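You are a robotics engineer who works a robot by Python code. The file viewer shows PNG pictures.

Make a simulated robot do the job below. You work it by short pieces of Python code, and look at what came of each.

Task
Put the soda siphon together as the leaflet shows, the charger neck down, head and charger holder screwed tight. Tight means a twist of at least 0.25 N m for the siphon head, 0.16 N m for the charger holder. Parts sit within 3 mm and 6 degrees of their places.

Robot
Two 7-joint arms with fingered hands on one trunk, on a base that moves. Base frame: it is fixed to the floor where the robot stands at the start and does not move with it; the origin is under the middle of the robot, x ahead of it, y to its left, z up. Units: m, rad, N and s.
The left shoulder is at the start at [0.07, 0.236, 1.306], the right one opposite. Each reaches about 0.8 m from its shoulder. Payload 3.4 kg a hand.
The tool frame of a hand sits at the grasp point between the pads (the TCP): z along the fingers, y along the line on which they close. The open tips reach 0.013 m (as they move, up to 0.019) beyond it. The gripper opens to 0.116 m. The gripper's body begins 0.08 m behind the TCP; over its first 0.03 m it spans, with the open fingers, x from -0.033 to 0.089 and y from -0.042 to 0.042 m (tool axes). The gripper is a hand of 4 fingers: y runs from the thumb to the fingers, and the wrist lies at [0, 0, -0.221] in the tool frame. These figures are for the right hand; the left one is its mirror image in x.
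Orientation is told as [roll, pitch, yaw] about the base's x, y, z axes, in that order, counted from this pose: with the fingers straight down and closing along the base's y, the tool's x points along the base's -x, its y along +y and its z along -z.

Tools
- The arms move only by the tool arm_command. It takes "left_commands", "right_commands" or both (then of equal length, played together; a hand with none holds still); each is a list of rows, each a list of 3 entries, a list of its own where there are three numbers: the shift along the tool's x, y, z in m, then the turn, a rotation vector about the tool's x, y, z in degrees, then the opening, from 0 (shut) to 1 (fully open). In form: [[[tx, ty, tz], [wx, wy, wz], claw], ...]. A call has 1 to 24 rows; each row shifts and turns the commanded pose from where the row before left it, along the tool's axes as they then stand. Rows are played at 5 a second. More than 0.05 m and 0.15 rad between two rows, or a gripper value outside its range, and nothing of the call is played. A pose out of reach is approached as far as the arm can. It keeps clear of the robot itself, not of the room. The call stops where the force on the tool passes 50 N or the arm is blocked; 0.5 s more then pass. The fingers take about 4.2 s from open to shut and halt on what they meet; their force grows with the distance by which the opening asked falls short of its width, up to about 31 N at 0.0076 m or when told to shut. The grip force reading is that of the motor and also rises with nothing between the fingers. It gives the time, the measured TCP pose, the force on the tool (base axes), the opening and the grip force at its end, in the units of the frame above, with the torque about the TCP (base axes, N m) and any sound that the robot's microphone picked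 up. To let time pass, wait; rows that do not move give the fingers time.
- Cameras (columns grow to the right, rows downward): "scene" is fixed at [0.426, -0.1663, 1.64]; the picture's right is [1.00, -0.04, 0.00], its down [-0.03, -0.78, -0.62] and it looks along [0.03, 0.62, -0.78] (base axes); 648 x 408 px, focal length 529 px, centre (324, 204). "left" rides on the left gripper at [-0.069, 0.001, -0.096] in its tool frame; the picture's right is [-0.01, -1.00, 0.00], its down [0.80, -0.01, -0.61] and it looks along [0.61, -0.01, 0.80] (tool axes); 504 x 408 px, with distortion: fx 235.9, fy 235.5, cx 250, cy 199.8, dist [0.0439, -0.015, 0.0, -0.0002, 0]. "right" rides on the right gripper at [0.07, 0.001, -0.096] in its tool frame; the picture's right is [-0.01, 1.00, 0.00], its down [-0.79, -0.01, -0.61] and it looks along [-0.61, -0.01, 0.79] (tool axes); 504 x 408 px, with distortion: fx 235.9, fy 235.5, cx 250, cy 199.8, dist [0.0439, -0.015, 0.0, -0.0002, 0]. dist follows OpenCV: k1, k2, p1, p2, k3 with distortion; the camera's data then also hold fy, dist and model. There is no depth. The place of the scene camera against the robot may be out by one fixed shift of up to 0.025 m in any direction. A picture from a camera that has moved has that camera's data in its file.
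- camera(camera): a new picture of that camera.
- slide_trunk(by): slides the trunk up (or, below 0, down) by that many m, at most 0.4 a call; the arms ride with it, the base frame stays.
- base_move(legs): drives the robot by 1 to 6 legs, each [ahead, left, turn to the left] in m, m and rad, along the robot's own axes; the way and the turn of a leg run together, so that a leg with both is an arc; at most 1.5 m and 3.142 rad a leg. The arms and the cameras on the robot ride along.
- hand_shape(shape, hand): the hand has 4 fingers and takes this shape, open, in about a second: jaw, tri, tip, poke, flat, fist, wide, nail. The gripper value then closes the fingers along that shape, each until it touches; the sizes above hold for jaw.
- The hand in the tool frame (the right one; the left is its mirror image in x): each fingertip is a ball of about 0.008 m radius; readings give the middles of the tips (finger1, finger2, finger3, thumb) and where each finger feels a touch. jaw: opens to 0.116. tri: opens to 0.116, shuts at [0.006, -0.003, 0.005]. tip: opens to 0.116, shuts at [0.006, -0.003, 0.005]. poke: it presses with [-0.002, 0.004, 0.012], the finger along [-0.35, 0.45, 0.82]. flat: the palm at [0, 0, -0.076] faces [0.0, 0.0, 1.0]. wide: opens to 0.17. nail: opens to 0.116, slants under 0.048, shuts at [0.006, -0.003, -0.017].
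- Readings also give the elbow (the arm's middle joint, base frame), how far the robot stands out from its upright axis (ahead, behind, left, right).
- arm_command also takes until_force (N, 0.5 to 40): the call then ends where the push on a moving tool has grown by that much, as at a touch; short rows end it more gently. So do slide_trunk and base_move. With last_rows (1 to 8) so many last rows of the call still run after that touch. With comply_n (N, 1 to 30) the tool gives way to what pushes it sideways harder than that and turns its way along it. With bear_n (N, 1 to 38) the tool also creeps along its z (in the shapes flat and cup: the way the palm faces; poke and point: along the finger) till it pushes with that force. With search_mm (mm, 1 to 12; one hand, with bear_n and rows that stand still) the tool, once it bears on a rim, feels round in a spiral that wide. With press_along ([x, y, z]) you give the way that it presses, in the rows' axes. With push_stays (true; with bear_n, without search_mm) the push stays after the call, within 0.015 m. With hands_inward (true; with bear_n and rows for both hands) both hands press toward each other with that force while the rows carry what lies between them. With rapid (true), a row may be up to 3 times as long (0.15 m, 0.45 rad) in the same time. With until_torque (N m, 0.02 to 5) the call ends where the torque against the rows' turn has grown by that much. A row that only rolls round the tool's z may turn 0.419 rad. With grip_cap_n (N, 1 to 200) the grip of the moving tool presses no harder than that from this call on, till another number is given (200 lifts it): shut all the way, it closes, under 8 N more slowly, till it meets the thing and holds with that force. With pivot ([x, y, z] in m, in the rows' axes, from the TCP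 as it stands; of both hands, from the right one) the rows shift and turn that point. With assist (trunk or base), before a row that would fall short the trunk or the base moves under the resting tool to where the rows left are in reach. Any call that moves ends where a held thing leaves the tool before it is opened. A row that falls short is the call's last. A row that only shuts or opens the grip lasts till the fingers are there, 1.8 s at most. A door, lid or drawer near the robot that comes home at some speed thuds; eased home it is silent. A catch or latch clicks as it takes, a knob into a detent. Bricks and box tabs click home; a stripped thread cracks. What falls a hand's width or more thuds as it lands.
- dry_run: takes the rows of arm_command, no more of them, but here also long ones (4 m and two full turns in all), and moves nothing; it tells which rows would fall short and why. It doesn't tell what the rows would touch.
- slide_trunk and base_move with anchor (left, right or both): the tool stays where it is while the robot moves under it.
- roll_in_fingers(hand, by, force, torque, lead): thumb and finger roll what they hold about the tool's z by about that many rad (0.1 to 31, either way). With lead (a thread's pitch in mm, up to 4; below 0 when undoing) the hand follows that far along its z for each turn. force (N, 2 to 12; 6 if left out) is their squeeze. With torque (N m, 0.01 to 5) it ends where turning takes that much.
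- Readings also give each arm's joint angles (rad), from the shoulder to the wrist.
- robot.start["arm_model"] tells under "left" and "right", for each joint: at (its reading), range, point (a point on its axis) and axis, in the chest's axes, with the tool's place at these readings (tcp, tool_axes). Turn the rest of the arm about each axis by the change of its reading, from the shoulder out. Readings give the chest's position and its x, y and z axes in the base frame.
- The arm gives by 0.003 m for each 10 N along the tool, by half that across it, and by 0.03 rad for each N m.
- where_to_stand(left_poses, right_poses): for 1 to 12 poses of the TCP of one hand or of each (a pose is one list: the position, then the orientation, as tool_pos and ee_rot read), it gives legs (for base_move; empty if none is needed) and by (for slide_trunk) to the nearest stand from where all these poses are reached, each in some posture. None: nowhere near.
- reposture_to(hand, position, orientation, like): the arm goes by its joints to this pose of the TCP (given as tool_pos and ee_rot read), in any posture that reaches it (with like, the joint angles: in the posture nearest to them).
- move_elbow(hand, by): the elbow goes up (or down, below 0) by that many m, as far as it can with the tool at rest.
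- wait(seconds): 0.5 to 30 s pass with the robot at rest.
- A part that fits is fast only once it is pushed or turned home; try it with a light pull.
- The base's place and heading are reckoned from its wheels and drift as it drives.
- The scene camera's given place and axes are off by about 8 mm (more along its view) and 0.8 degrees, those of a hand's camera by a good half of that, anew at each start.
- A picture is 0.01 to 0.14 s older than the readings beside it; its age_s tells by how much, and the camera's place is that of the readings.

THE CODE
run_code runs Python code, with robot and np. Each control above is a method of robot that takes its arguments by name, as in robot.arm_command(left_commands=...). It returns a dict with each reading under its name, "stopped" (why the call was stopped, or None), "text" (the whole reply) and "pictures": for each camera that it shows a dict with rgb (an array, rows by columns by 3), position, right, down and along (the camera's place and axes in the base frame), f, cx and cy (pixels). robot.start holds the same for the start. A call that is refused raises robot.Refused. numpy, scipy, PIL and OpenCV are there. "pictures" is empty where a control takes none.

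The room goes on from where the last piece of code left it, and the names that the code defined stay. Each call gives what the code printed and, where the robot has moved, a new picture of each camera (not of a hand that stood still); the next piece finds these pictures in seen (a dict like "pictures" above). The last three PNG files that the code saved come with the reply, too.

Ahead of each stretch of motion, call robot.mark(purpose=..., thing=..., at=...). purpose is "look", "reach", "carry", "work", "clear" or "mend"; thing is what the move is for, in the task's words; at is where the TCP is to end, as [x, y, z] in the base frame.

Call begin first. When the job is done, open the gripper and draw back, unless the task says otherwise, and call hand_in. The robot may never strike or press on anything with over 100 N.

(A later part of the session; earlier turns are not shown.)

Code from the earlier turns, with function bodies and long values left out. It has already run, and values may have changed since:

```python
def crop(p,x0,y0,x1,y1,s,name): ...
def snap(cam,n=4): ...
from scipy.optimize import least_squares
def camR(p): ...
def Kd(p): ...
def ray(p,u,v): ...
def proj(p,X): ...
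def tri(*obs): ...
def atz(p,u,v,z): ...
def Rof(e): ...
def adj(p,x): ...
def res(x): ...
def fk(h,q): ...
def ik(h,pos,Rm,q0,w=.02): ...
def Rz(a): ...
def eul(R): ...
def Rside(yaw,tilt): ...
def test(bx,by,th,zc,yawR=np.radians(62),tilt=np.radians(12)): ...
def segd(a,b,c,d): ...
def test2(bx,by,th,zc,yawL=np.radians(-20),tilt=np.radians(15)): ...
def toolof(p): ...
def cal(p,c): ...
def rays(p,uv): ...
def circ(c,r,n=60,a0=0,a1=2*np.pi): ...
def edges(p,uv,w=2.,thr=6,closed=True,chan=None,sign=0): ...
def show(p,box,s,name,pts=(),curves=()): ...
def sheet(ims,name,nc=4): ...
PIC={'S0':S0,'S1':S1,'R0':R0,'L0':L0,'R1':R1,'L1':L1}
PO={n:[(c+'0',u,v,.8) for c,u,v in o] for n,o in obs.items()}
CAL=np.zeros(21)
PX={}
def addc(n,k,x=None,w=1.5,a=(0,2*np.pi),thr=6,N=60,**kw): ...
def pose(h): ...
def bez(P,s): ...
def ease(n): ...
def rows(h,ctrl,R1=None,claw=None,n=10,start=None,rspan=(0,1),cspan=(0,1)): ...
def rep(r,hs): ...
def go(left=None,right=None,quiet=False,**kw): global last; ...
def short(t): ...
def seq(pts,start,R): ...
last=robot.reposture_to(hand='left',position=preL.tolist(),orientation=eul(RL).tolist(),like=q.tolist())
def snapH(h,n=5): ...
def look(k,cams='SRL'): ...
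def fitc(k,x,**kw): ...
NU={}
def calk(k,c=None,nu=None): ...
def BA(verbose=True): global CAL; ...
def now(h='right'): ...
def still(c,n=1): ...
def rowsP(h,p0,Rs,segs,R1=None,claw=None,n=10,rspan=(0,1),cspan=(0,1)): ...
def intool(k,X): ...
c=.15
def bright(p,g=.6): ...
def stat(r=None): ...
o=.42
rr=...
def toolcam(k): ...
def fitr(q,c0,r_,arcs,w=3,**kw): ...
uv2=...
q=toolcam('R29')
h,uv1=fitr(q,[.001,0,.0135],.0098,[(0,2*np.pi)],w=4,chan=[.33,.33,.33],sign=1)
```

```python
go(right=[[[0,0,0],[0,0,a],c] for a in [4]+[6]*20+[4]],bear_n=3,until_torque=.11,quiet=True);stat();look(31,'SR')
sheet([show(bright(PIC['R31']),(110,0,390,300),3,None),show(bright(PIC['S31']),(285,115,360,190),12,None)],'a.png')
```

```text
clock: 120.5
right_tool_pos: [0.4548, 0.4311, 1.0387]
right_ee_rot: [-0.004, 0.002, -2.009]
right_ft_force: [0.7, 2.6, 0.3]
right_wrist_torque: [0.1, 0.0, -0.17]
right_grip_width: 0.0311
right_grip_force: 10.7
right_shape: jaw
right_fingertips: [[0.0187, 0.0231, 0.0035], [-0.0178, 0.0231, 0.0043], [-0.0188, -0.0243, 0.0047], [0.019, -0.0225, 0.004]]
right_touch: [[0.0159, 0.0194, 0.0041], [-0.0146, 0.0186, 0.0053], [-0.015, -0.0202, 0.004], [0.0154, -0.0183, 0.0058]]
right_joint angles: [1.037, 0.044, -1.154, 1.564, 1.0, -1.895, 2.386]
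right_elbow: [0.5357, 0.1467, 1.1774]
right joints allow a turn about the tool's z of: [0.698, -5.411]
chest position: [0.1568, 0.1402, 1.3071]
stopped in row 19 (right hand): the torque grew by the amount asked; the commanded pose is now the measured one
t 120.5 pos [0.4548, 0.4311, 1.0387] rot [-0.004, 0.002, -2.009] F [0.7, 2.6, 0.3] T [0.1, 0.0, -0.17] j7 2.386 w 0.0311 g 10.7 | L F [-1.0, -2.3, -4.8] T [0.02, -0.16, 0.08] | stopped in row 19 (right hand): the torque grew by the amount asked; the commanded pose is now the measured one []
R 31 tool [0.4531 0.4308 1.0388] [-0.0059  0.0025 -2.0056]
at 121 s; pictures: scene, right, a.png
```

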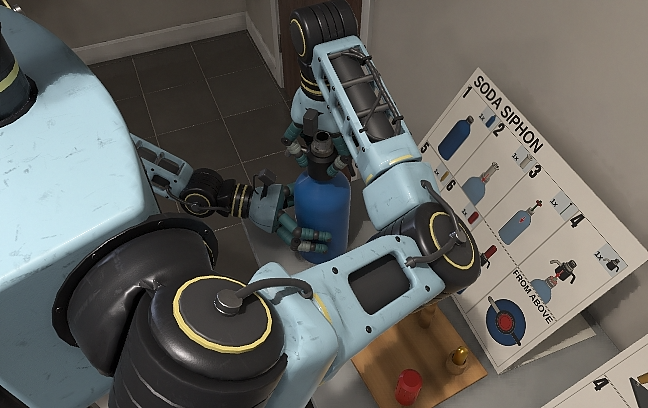

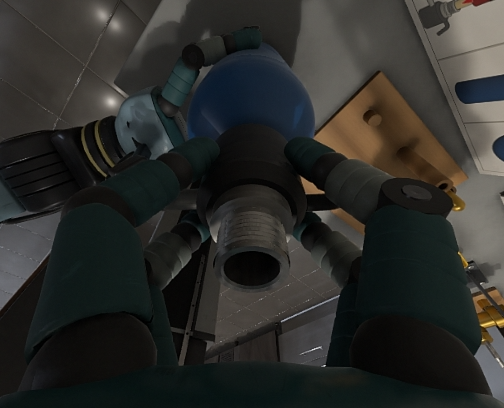

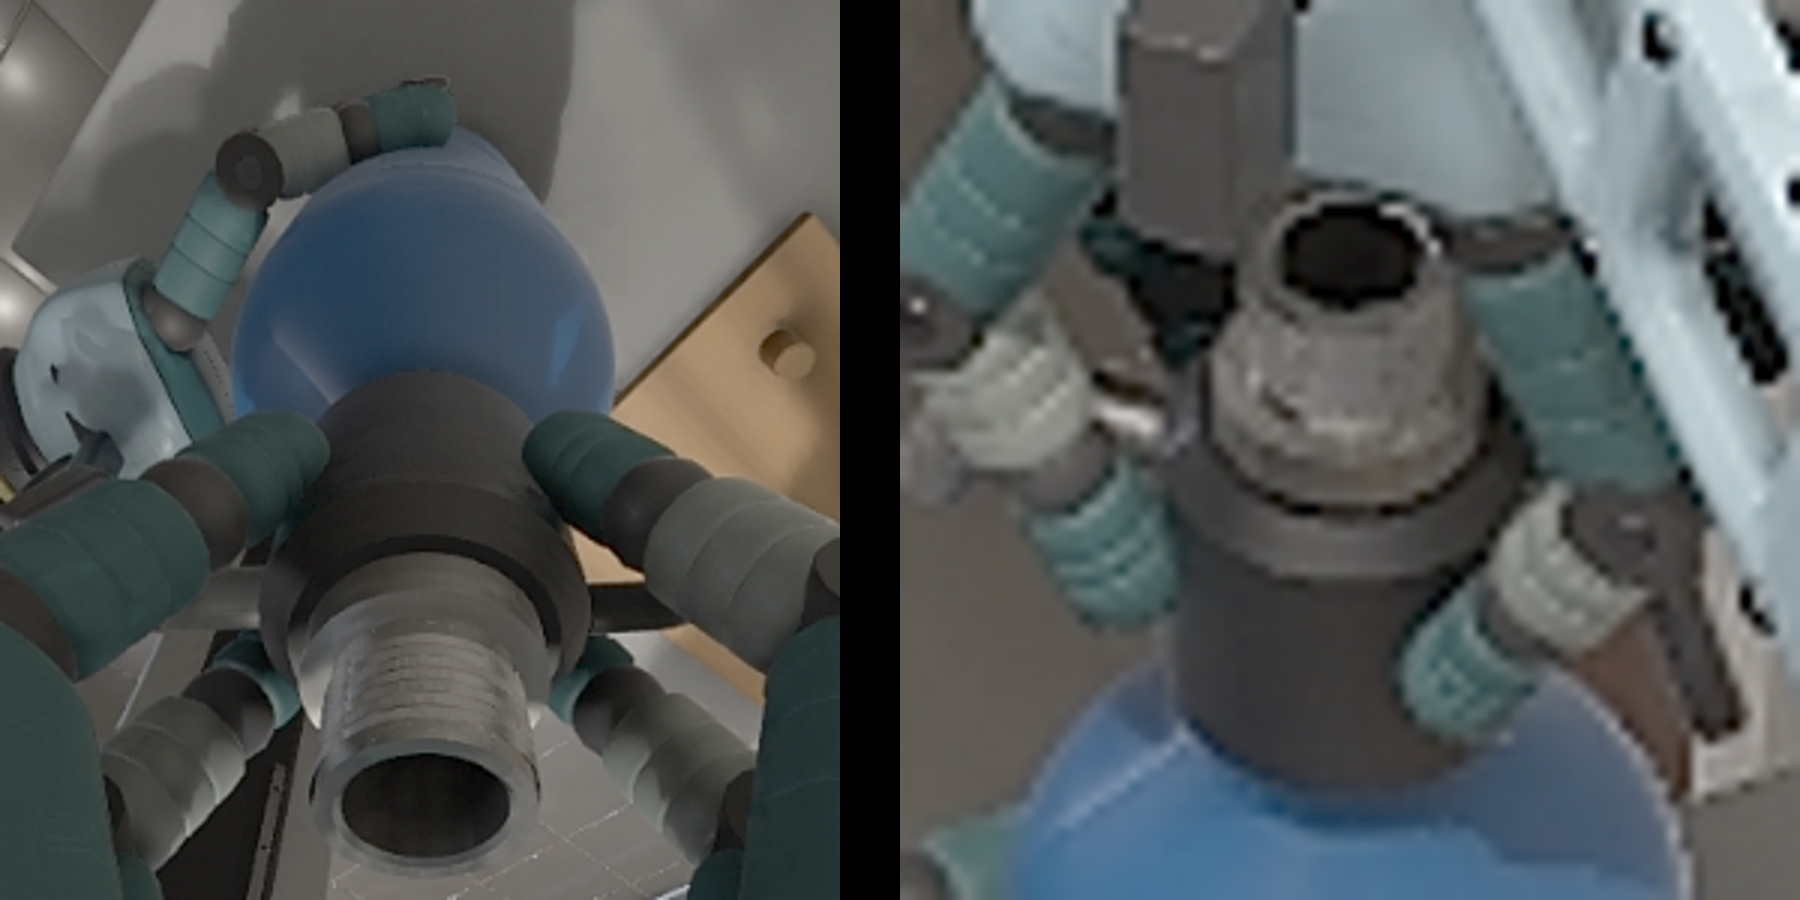

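```python
for i in range(6):
    go(right=[[[0,0,0],[0,0,1.5],c]],grip_cap_n=20,quiet=True);stat()
    if last['right_wrist_torque'][2]>.30: break
```

```text
t 122.3 pos [0.4522, 0.4319, 1.0386] rot [-0.002, 0.001, -2.024] F [1.9, -1.0, 1.8] T [0.04, -0.07, 0.0] j7 2.419 w 0.0318 g 19.9 | L F [-2.8, 0.6, -8.8] T [-0.06, -0.18, -0.02] | None []
t 123.1 pos [0.4527, 0.4316, 1.0386] rot [0.0, 0.001, -2.047] F [1.3, 0.5, 2.3] T [0.05, -0.07, 0.13] j7 2.452 w 0.0318 g 20.0 | L F [-0.8, -0.1, -8.8] T [-0.06, -0.09, -0.12] | None []
t 124.0 pos [0.454, 0.4305, 1.0385] rot [-0.005, 0.0, -2.07] F [2.5, 1.3, 2.2] T [0.06, -0.13, 0.26] j7 2.489 w 0.032 g 19.6 | L F [-2.2, -2.1, -9.6] T [0.04, -0.21, -0.26] | None []
t 124.8 pos [0.454, 0.4307, 1.0385] rot [-0.002, 0.006, -2.099] F [1.3, 1.8, 2.5] T [0.07, -0.05, 0.31] j7 2.517 w 0.032 g 19.7 | L F [-1.8, -1.3, -8.8] T [-0.02, -0.22, -0.28] | None []
at 125 s; pictures: scene, right
```

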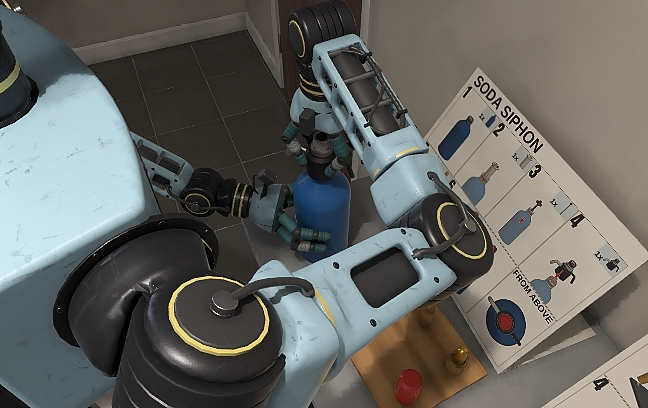

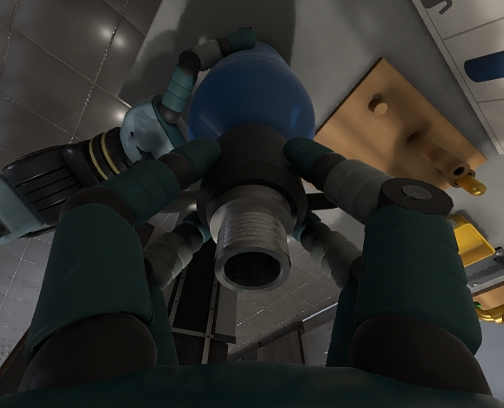

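```python
def tq(): return (last['right_wrist_torque'][2]-last['left_wrist_torque'][2])/2
for i in range(4):
    go(right=[[[0,0,0],[0,0,2.],c]],quiet=True);stat();print(tq())
    if tq()>.36: break
look(32)
sheet([show(bright(PIC['R31']),(110,0,390,300),3,None),show(bright(PIC['R32']),(110,0,390,300),3,None),show(PIC['L6'],(100,200,400,350),2.8,None),show(PIC['L32'],(100,200,400,350),2.8,None)],'a.png',2)
```

```text
t 125.7 pos [0.4545, 0.4308, 1.0384] rot [-0.006, 0.004, -2.13] F [0.9, 1.5, 5.5] T [0.03, -0.06, 0.36] j7 2.541 w 0.032 g 20.0 | L F [-0.6, -0.5, -9.6] T [0.0, -0.17, -0.35] | None []
0.355
t 126.5 pos [0.4542, 0.4307, 1.0385] rot [-0.004, 0.006, -2.161] F [0.9, 1.5, 2.3] T [0.03, -0.09, 0.4] j7 2.574 w 0.032 g 19.7 | L F [-2.1, -0.2, -9.3] T [0.0, -0.23, -0.38] | None []
0.39
R 32 tool [0.4521 0.4307 1.038 ] [-0.003   0.0057 -2.1587]
L 32 tool [0.459  0.4288 0.8842] [ 0.0072 -1.402  -0.1968]
at 127 s; pictures: scene, right, a.png
```

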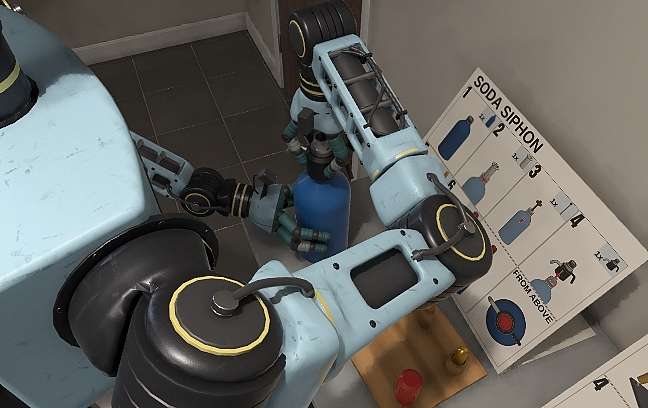

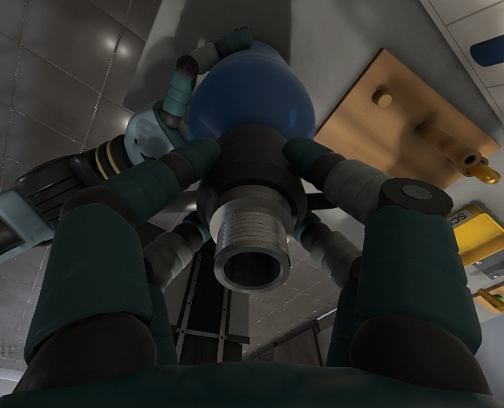

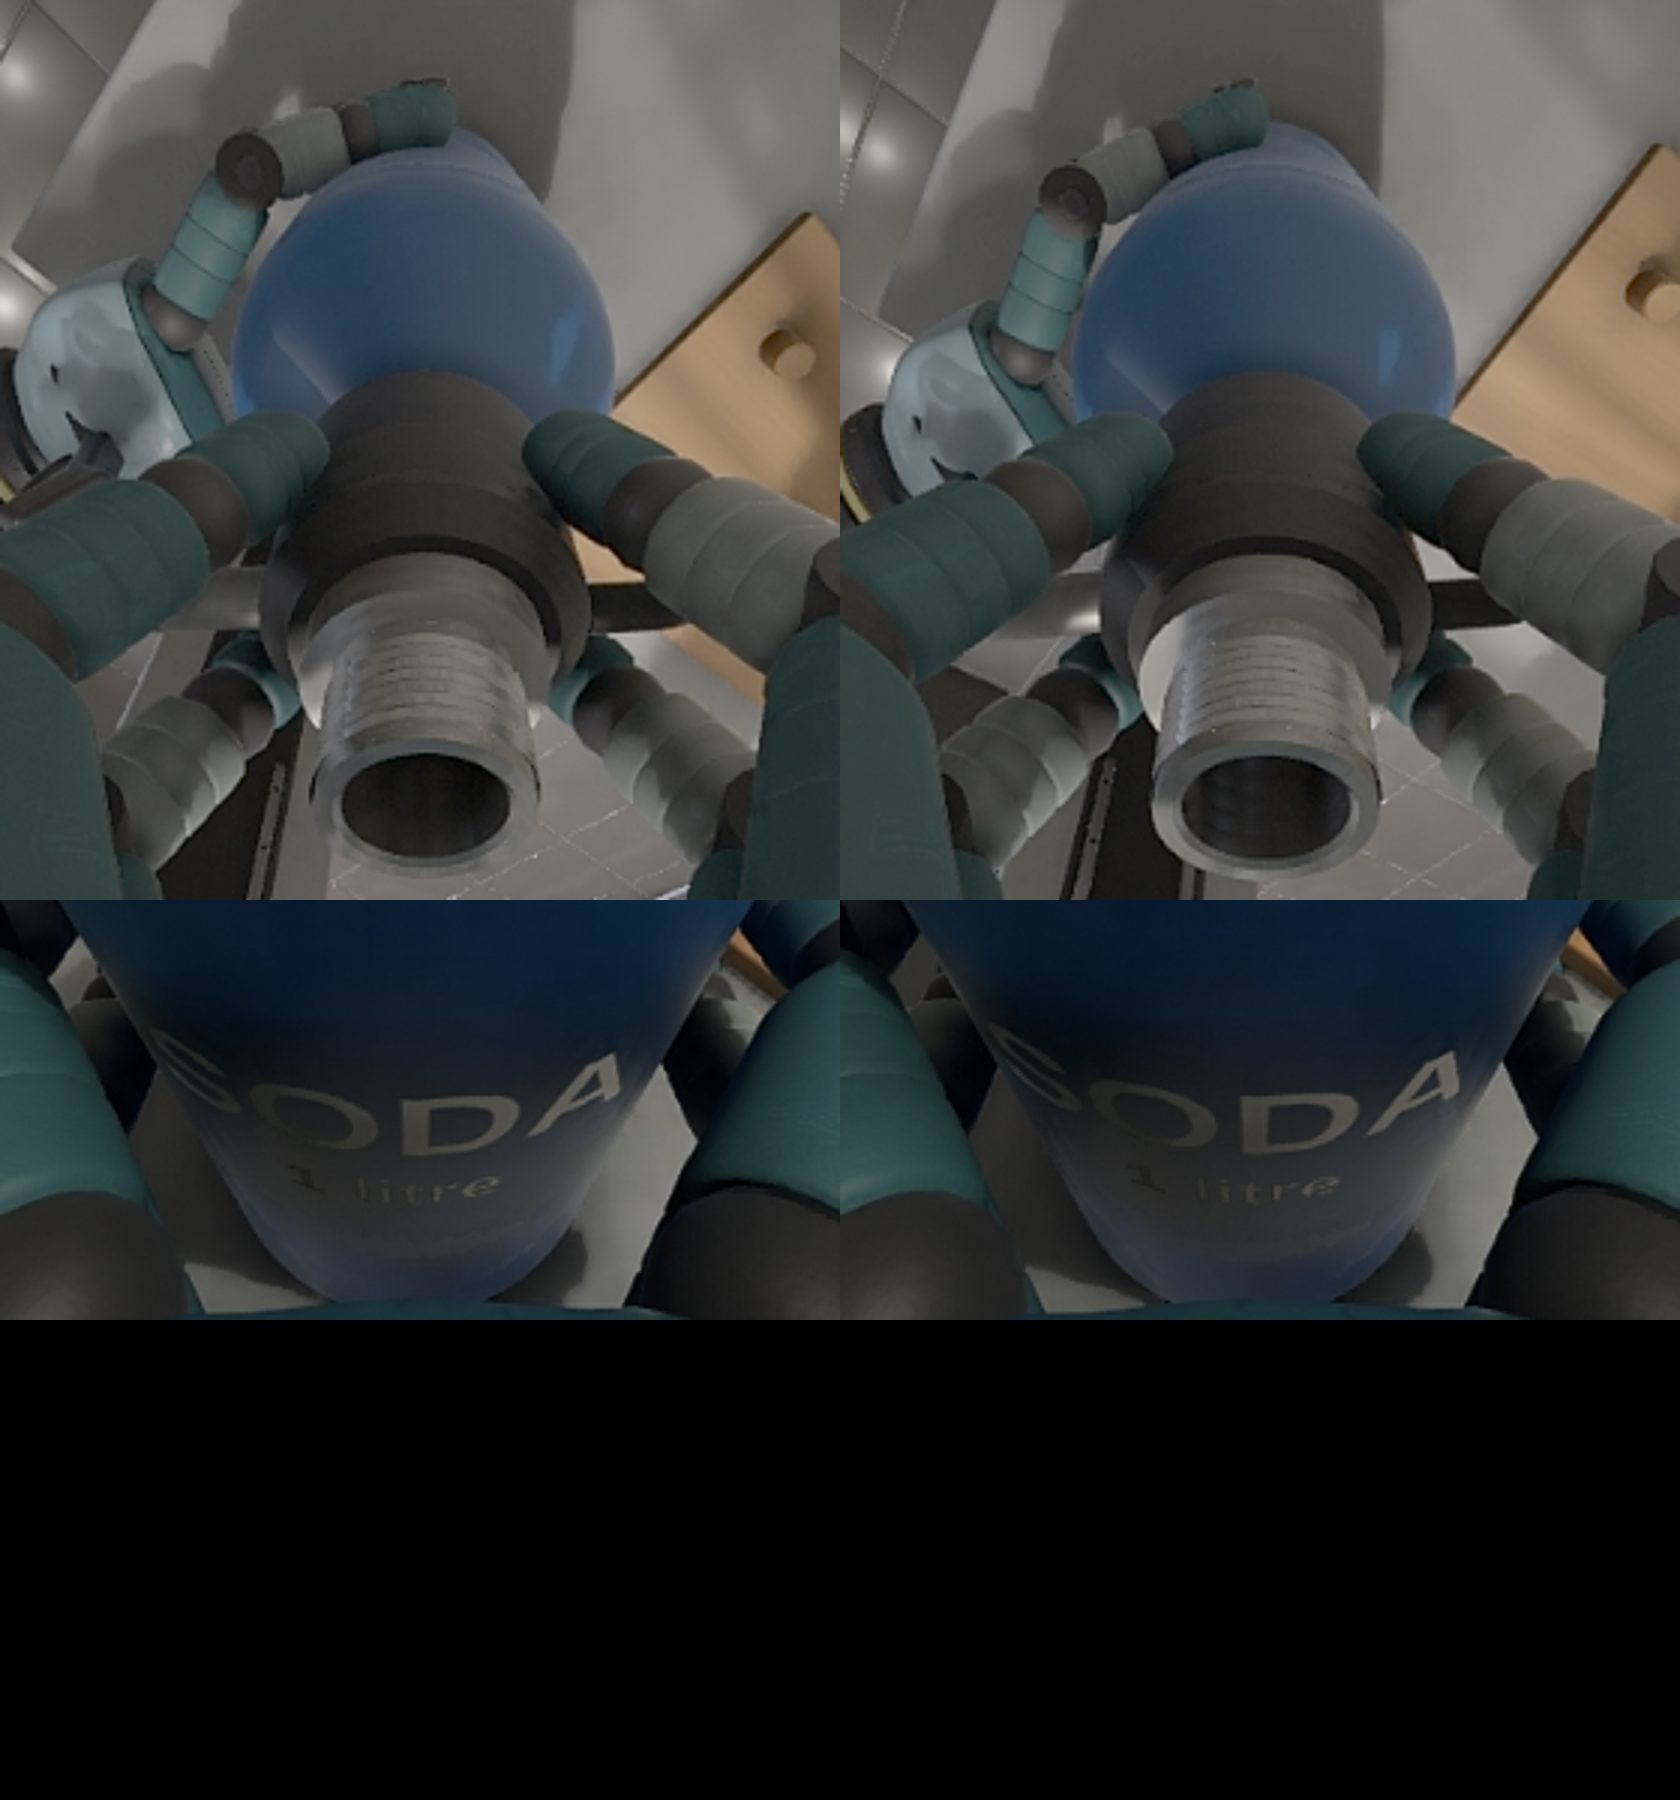

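```python
Cg=PX['charger'];Ho=PX['holder'];print(Cg,Ho)
ims=[]
for k in ['L2','R11','R6','R8','R22','S0']:
    p=calk(k)
    for X,prof in [(Cg,[(.809,.016),(.839,.016),(.839,.009),(Cg[2],.009)]),(Ho,[(.809,.017),(Ho[2]-.006,.017),(Ho[2],.0125)])]:
        cs=[proj(p,circ([*X[:2],z],r_)) for z,r_ in prof];A=np.concatenate(cs);m=(A.min(0)+A.max(0))/2;h=int(np.abs(A-m).max()+6)
        if h<90 and 0<m[0]<p['rgb'].shape[1] and 0<m[1]<408: ims.append(show(bright(p,.75),(m[0]-h,m[1]-h,m[0]+h,m[1]+h),225/h,None,curves=cs))
sheet(ims,'a.png',4)
```

```text
[0.6537 0.1776 0.8691] [0.5703 0.1386 0.8696]
at 127 s; pictures: a.png
```

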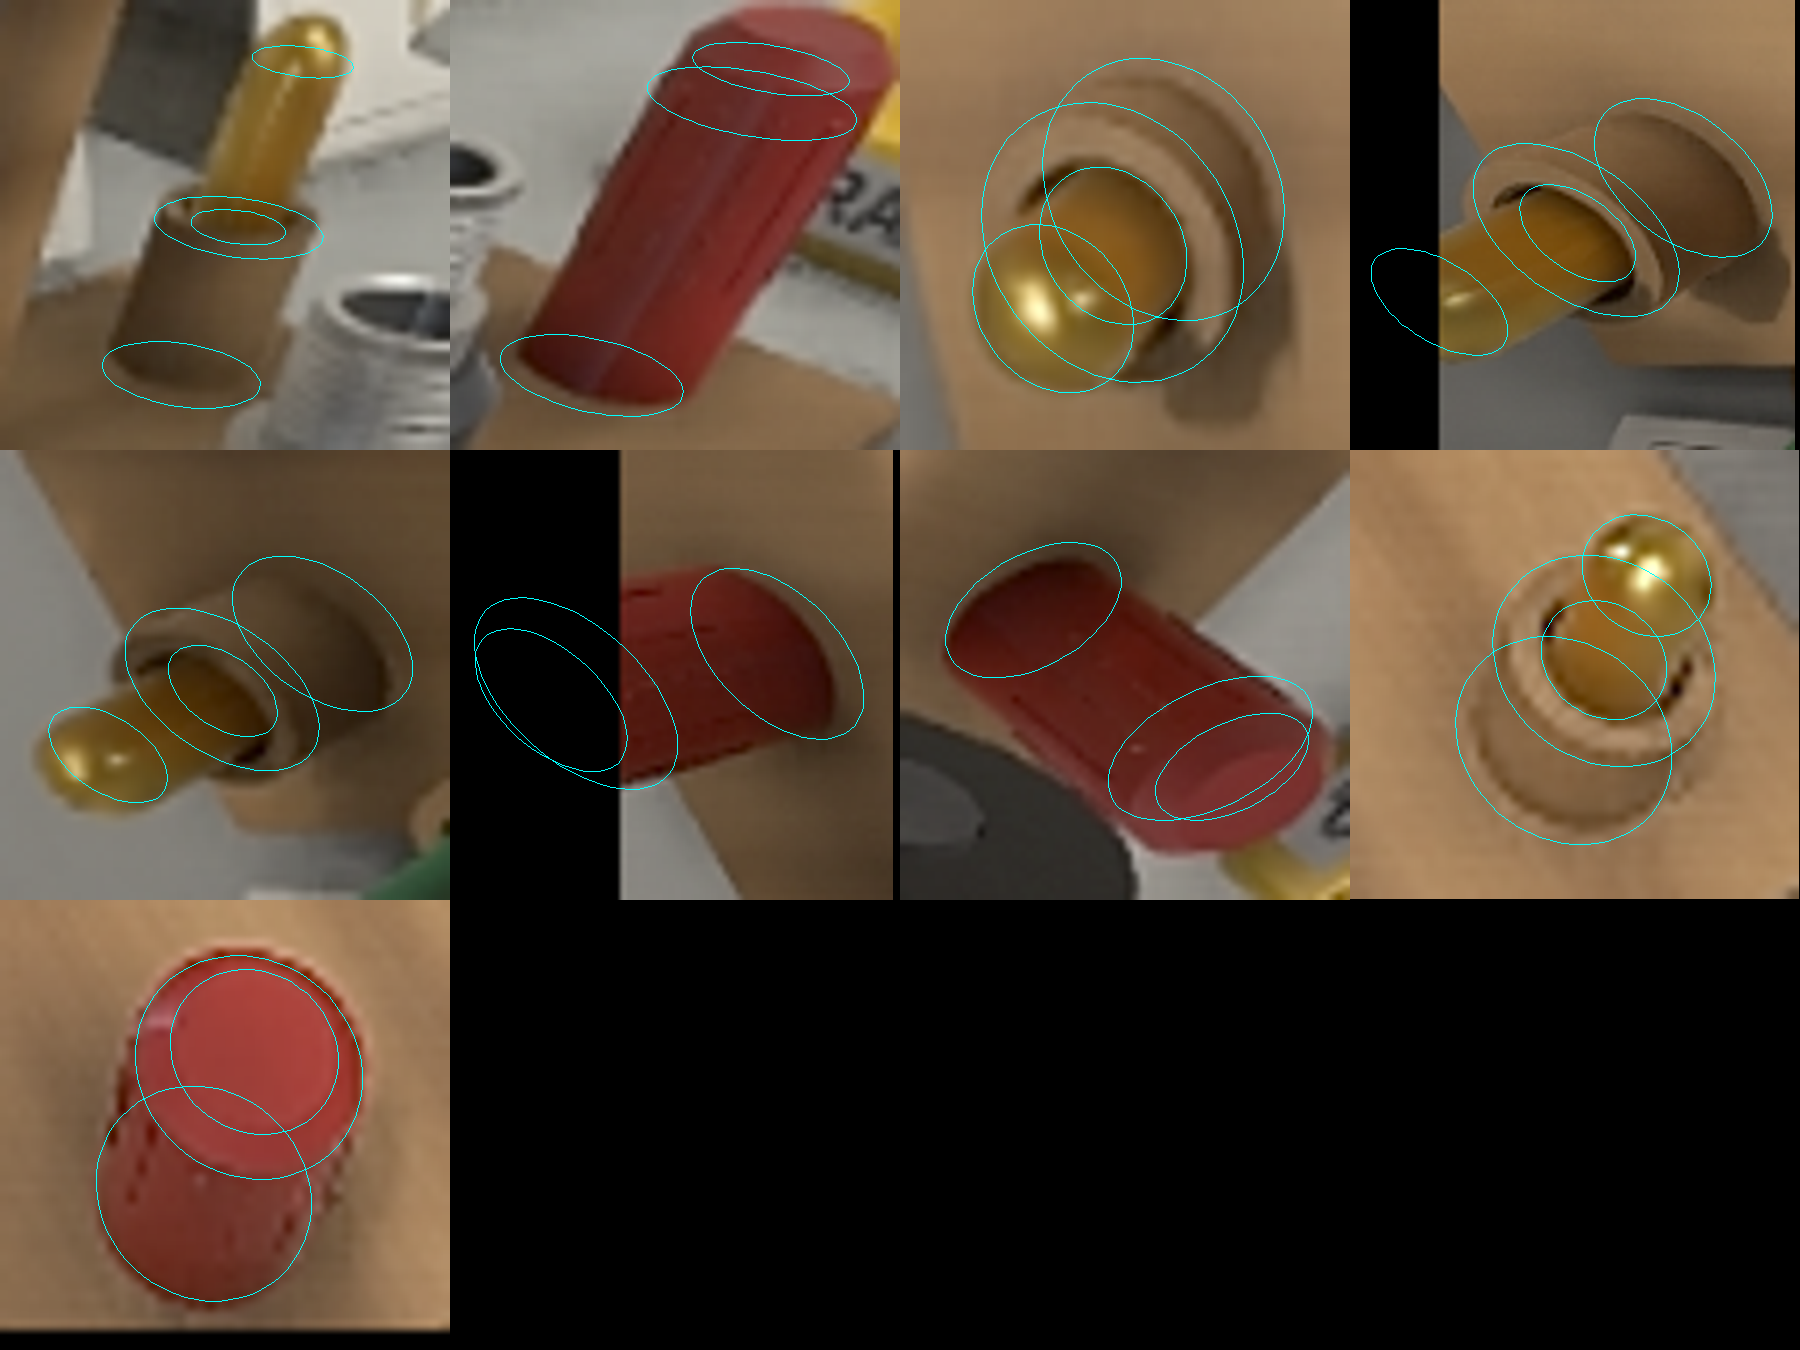

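```python
robot.mark(purpose='clear',thing='siphon head',at=[.4535,.4308,1.10])
go(right=still(.42),quiet=True);stat()
RC=Rof([0,0,-.5]);Cg=np.array([.6540,.1772]);tgt=np.array([*Cg,.908])-.019*RC[:,0];p=np.array([.4535,.4308,1.038])
rr=rowsP('right',p,Rof([-.003,.004,-2.17]),[[p+[0,0,.055]],[p+[0,0,.13],[*tgt[:2],1.12],tgt]],RC,.3,n=22,rspan=(.13,.93),cspan=(.4,.8))
t=short(robot.dry_run(right_commands=rr)['text']);print(t)
if t==['every row is in reach']:
    robot.mark(purpose='reach',thing='charger',at=tgt.tolist())
    go(right=rr);stat();look(33,'SR')
    sheet([show(bright(PIC['R33'],.8),(190,60,310,200),6.4,None),show(bright(PIC['S33'],.8),(285,115,360,190),12,None)],'a.png')
```

```text
t 128.0 pos [0.4524, 0.4313, 1.0368] rot [-0.004, 0.003, -2.173] F [0.69, 0.41, 1.21] T [0.01, 0.01, -0.02] j7 2.583 w 0.0482 g 0.1 | L F [-0.42, -0.23, -7.89] T [0.01, -0.11, 0.02] | None []
['every row is in reach']
clock: 133.3
right_tool_pos: [0.6691, 0.1646, 0.9084]
right_ee_rot: [-0.008, 0.0, -0.504]
right_ft_force: [-0.3, 0.3, 0.2]
right_wrist_torque: [0.04, 0.0, -0.04]
right_grip_width: 0.0357
right_grip_force: 0.0
right_shape: jaw
right_fingertips: [[0.0193, 0.0255, 0.0042], [-0.0185, 0.025, 0.0034], [-0.0184, -0.0247, 0.004], [0.0188, -0.0256, 0.0053]]
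right_joint angles: [1.082, 1.087, -1.536, 1.815, 1.244, -1.248, 0.353]
right_elbow: [0.5996, -0.1081, 1.2398]
right joints allow a turn about the tool's z of: [2.618, -3.316]
chest position: [0.1576, 0.1388, 1.3074]
t 133.3 pos [0.6691, 0.1646, 0.9084] rot [-0.008, 0.0, -0.504] F [-0.3, 0.3, 0.2] T [0.04, 0.0, -0.04] j7 0.353 w 0.0357 g 0.0 | L F [0.1, 1.2, -4.0] T [-0.02, -0.1, -0.01] | None []
R 33 tool [0.6695 0.1646 0.9087] [-0.0061  0.0021 -0.5039]
at 133 s; pictures: scene, right, a.png
```

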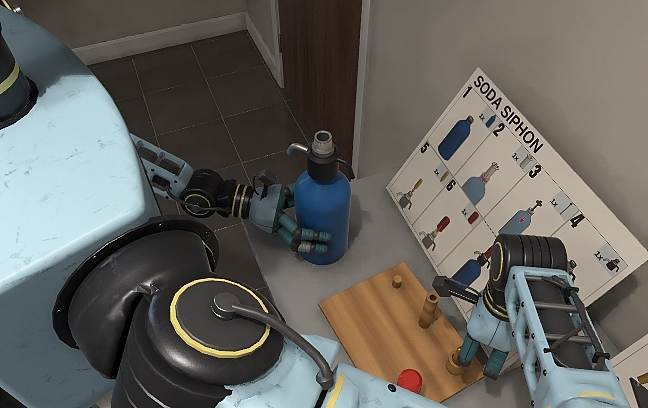

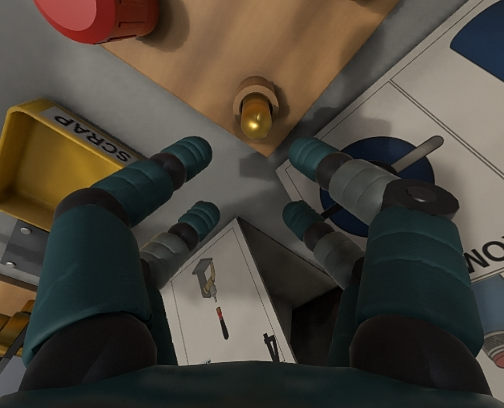

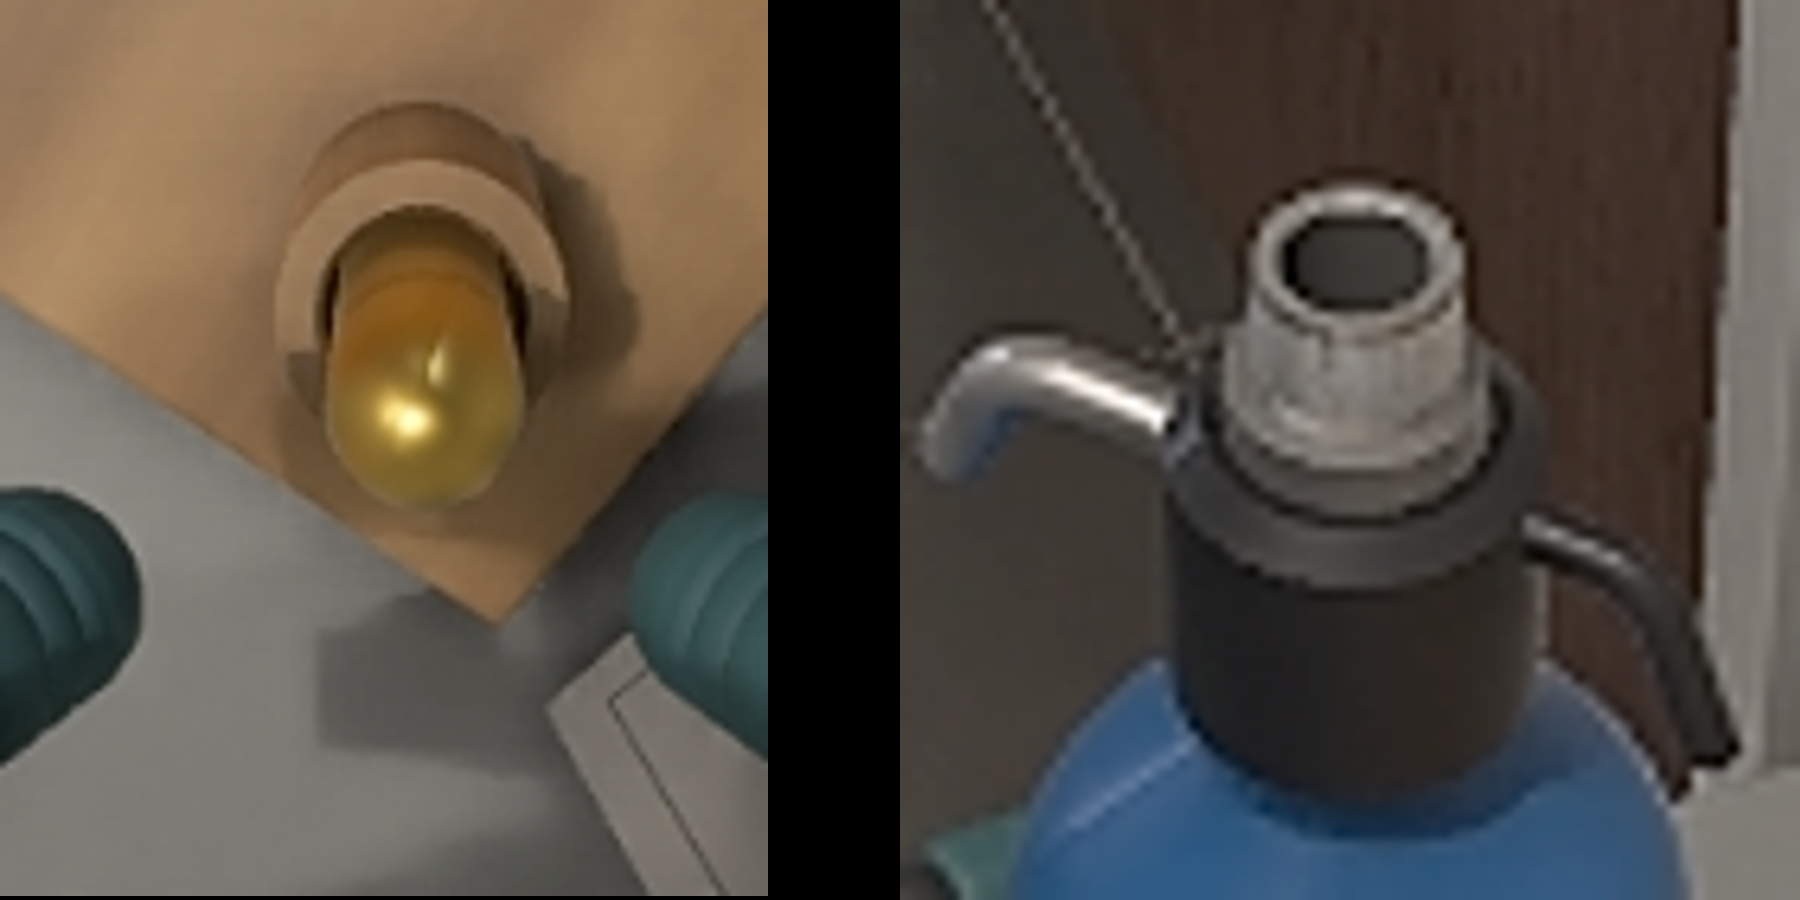

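```python
PO['charger'].append(('R33',190+426/6.4,60+403/6.4,.8));PO['c3'].append(('R33',190+497/6.4,60+628/6.4,.7));PO['leaf'].append(('R33',190+547/6.4,60+709/6.4,.7))
BA(False);print(PX['charger'],NU['R33'])
cu,i1=fitc('R33',[*Cg,.842,.016],w=2.5,a=(-.5+np.pi-1.6,-.5+np.pi+1.6),closed=False,thr=3)
print('dome',intool('R33',PX['charger']),'cup',intool('R33',cu[:3]))
q=calk('R33');show(q,(215,65,295,145),10,'a.png',curves=[proj(q,circ(cu[:3],cu[3])),proj(q,circ(PX['charger'],.009))]);
```

```text
cost 26.797788953952335 
 [[ 0.0001  0.0268 -0.0068  0.0057 -0.004  -0.0071]
 [-0.0015 -0.0014  0.0008  0.0021 -0.0002 -0.0054]
 [-0.0047 -0.0013 -0.0018  0.0011  0.0033  0.0041]] [ 0.0014 -0.0009 -0.0039] 
sd right [0.0006 0.0005 0.0007 0.0022 0.0025 0.0025]
[0.6533 0.1774 0.869 ] [ 0.0001  0.0002  0.      0.0003 -0.0002  0.0002]
_ R33 [0.654  0.1766 0.842  0.0153] 60 0.13
dome [0.0204 0.0034 0.0398] cup [0.0194 0.0031 0.0668]
at 133 s; pictures: a.png
```

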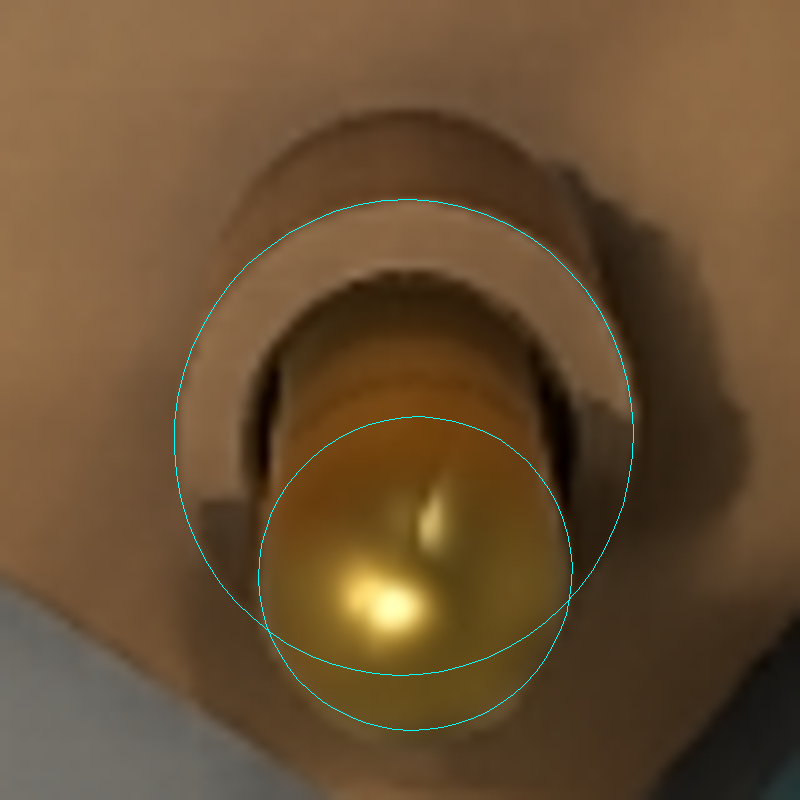

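```python
p,R=pose('right');g=p+R@[.0008,.0022,.044]
robot.mark(purpose='reach',thing='charger',at=g.tolist())
go(right=rows('right',[g],None,.27,n=5,start=(p,R)),quiet=True);stat();look(34,'R')
q=toolcam('R34');cu,uv=fitr(q,[-.019,0,-.0225],.0153,[(np.pi-1.0,np.pi+1.0)],closed=False);print(cu,intool('R34',PX['charger']))
show(bright(q,.8),(190,80,310,200),8,'a.png',pts=[uv,proj(q,[[-.019,0,.0045],[-.019,0,-.0225]])],curves=[proj(q,circ([-.019,0,-.0225],.0153)),proj(q,circ([-.019,0,.0045],.009))]);
```

```text
t 134.8 pos [0.6693, 0.1689, 0.8635] rot [-0.008, 0.001, -0.504] F [0.0, 0.6, -0.2] T [0.05, 0.04, 0.0] j7 0.347 w 0.0315 g 0.0 | L F [0.2, 1.2, -4.0] T [-0.02, -0.1, 0.03] | None []
R 34 tool [0.6684 0.1695 0.8634] [-0.0081  0.0013 -0.5029]
[-0.0172 -0.0009 -0.0243] [ 0.0171 -0.0004 -0.0056]
at 135 s; pictures: scene, right, a.png
```

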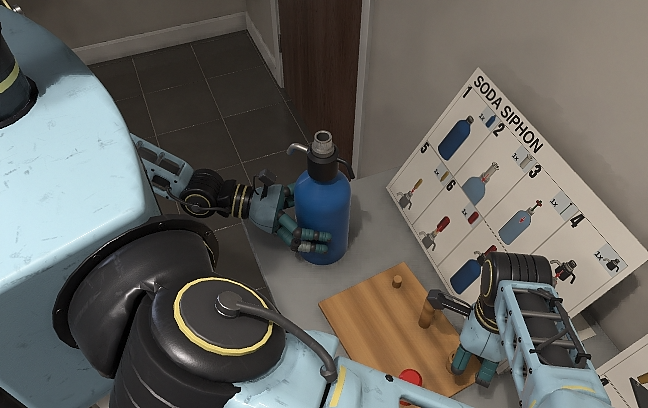

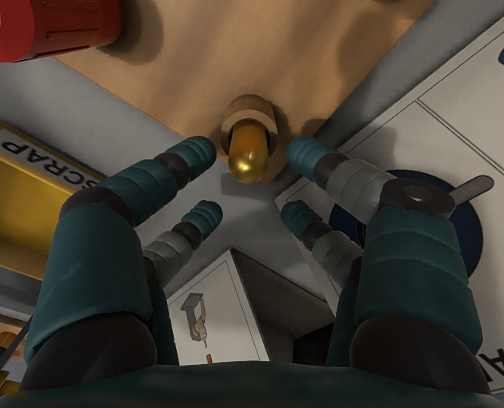

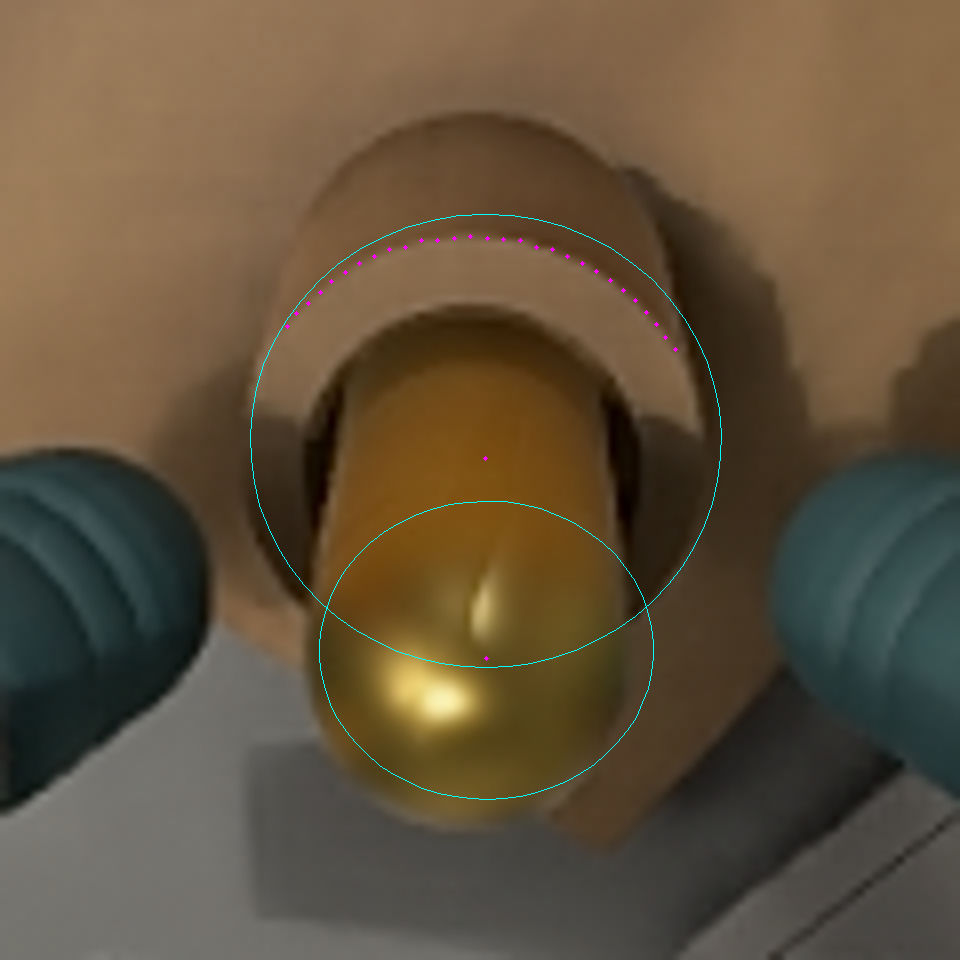

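```python
cc=.105
go(right=[[[-.0011,-.0009,0],[0,0,0],.23]]+still(cc,2),grip_cap_n=10);look(35,'SR')
q=toolcam('R35')
show(bright(q,.8),(190,80,310,240),7,'a.png',curves=[proj(q,circ([-.019,0,-.0225],.0153)),proj(q,circ([-.019,0,.0045],.009))]);
```

```text
clock: 136.4
right_tool_pos: [0.668, 0.168, 0.8647]
right_ee_rot: [-0.008, 0.0, -0.504]
right_ft_force: [0.7, 0.4, 0.2]
right_mean force: [0.12, 0.38, 0.04]
right_wrist_torque: [0.0, 0.01, -0.04]
right_grip_width: 0.0147
right_grip_force: 9.8
right_shape: jaw
right_fingertips: [[0.0193, 0.0152, 0.0042], [-0.0193, 0.0069, 0.0008], [-0.0185, -0.0046, 0.0008], [0.0192, -0.0134, 0.0039]]
right_touch: [[0.0181, 0.0097, 0.0041], -, -, [0.0184, -0.0075, 0.0044]]
right_joint angles: [1.038, 1.014, -1.595, 1.702, 1.206, -1.148, 0.347]
right_elbow: [0.6008, -0.0987, 1.223]
right joints allow a turn about the tool's z of: [2.618, -3.316]
chest position: [0.1577, 0.1388, 1.3078]
R 35 tool [0.6699 0.1676 0.8646] [-0.0078  0.0022 -0.5013]
at 136 s; pictures: scene, right, a.png
```

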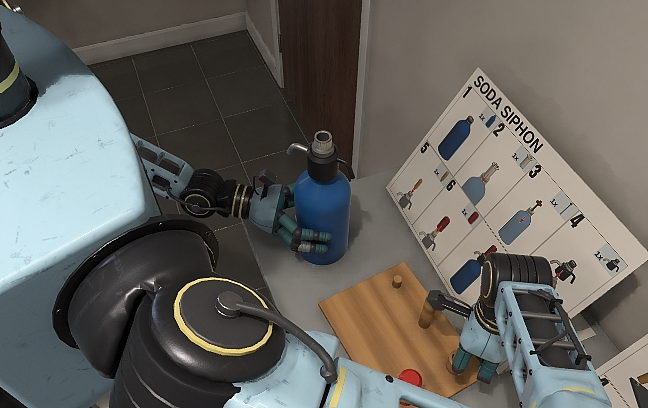

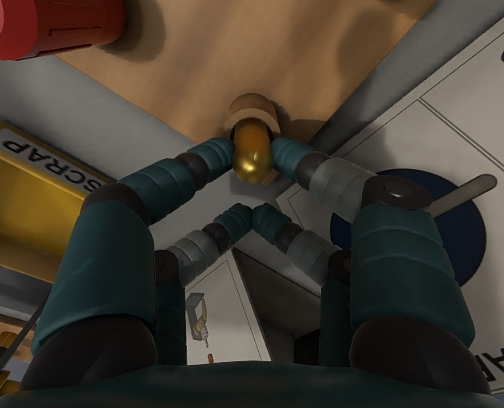

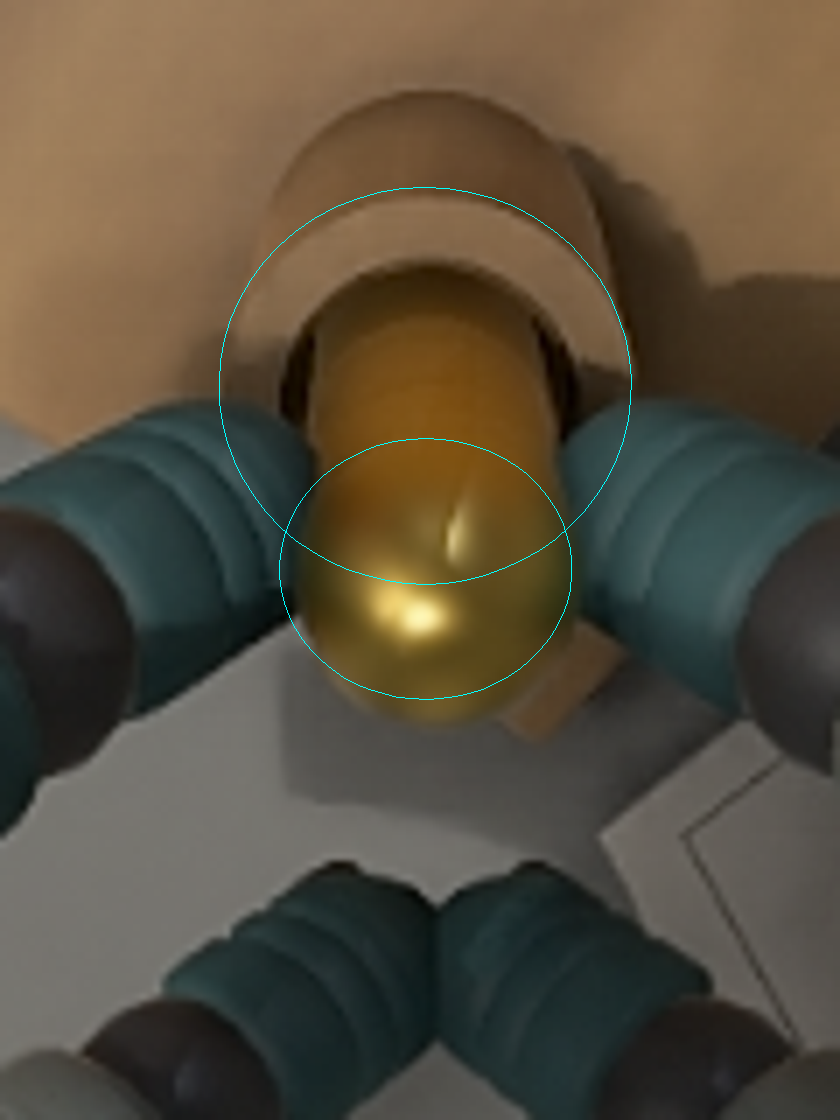

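```python
a,_=fitc('S35',[*atz(calk('S35'),285+457/12,115+262/12,1.083),.0097])
HT=np.array([.4538,.4305]);tgt=np.array([*HT,1.150])-RC@[.0182,.0008,0];p=np.array([.669,.1678,.8645])
rr=rowsP('right',p,Rof([-.005,.001,-.503]),[[p+[0,0,.05]],[p+[0,0,.29],[.54,.33,1.185],tgt+[0,0,.03],tgt]],RC,n=22,rspan=(.2,.9))
t=short(robot.dry_run(right_commands=rr)['text']);print(t)
if t==['every row is in reach']:
    robot.mark(purpose='carry',thing='charger',at=tgt.tolist())
    go(right=rr);stat();look(36,'SR')
    sheet([show(bright(PIC['R36'],.8),(205,65,295,195),6.9,None),show(bright(PIC['S36'],.8),(290,90,360,165),12,None)],'a.png')
```

```text
_ S35 [0.4543 0.43   1.083  0.0094] 60 0.18
['every row is in reach']
clock: 142.2
right_tool_pos: [0.47, 0.4193, 1.1487]
right_ee_rot: [0.0, 0.003, -0.505]
right_ft_force: [0.6, 0.4, -0.4]
right_wrist_torque: [-0.02, 0.01, 0.01]
right_grip_width: 0.0123
right_grip_force: 3.9
right_shape: jaw
right_fingertips: [[0.0193, 0.0152, 0.0042], [-0.0191, 0.007, 0.0026], [-0.0186, -0.0053, 0.0023], [0.019, -0.0156, 0.0063]]
right_touch: [[0.0183, 0.0088, 0.0037], -, -, [0.0182, -0.0091, 0.0048]]
right_joint angles: [1.632, 0.176, -1.44, 1.583, 1.63, -1.709, 0.991]
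right_elbow: [0.5841, 0.1369, 1.3304]
right joints allow a turn about the tool's z of: [1.92, -3.84]
chest position: [0.1575, 0.1397, 1.3063]
t 142.2 pos [0.47, 0.4193, 1.1487] rot [0.0, 0.003, -0.505] F [0.6, 0.4, -0.4] T [-0.02, 0.01, 0.01] j7 0.991 w 0.0123 g 3.9 | L F [0.3, -0.7, -4.7] T [-0.14, -0.12, 0.03] | None []
R 36 tool [0.4717 0.4198 1.1498] [-0.001   0.002  -0.5036]
at 142 s; pictures: scene, right, a.png
```

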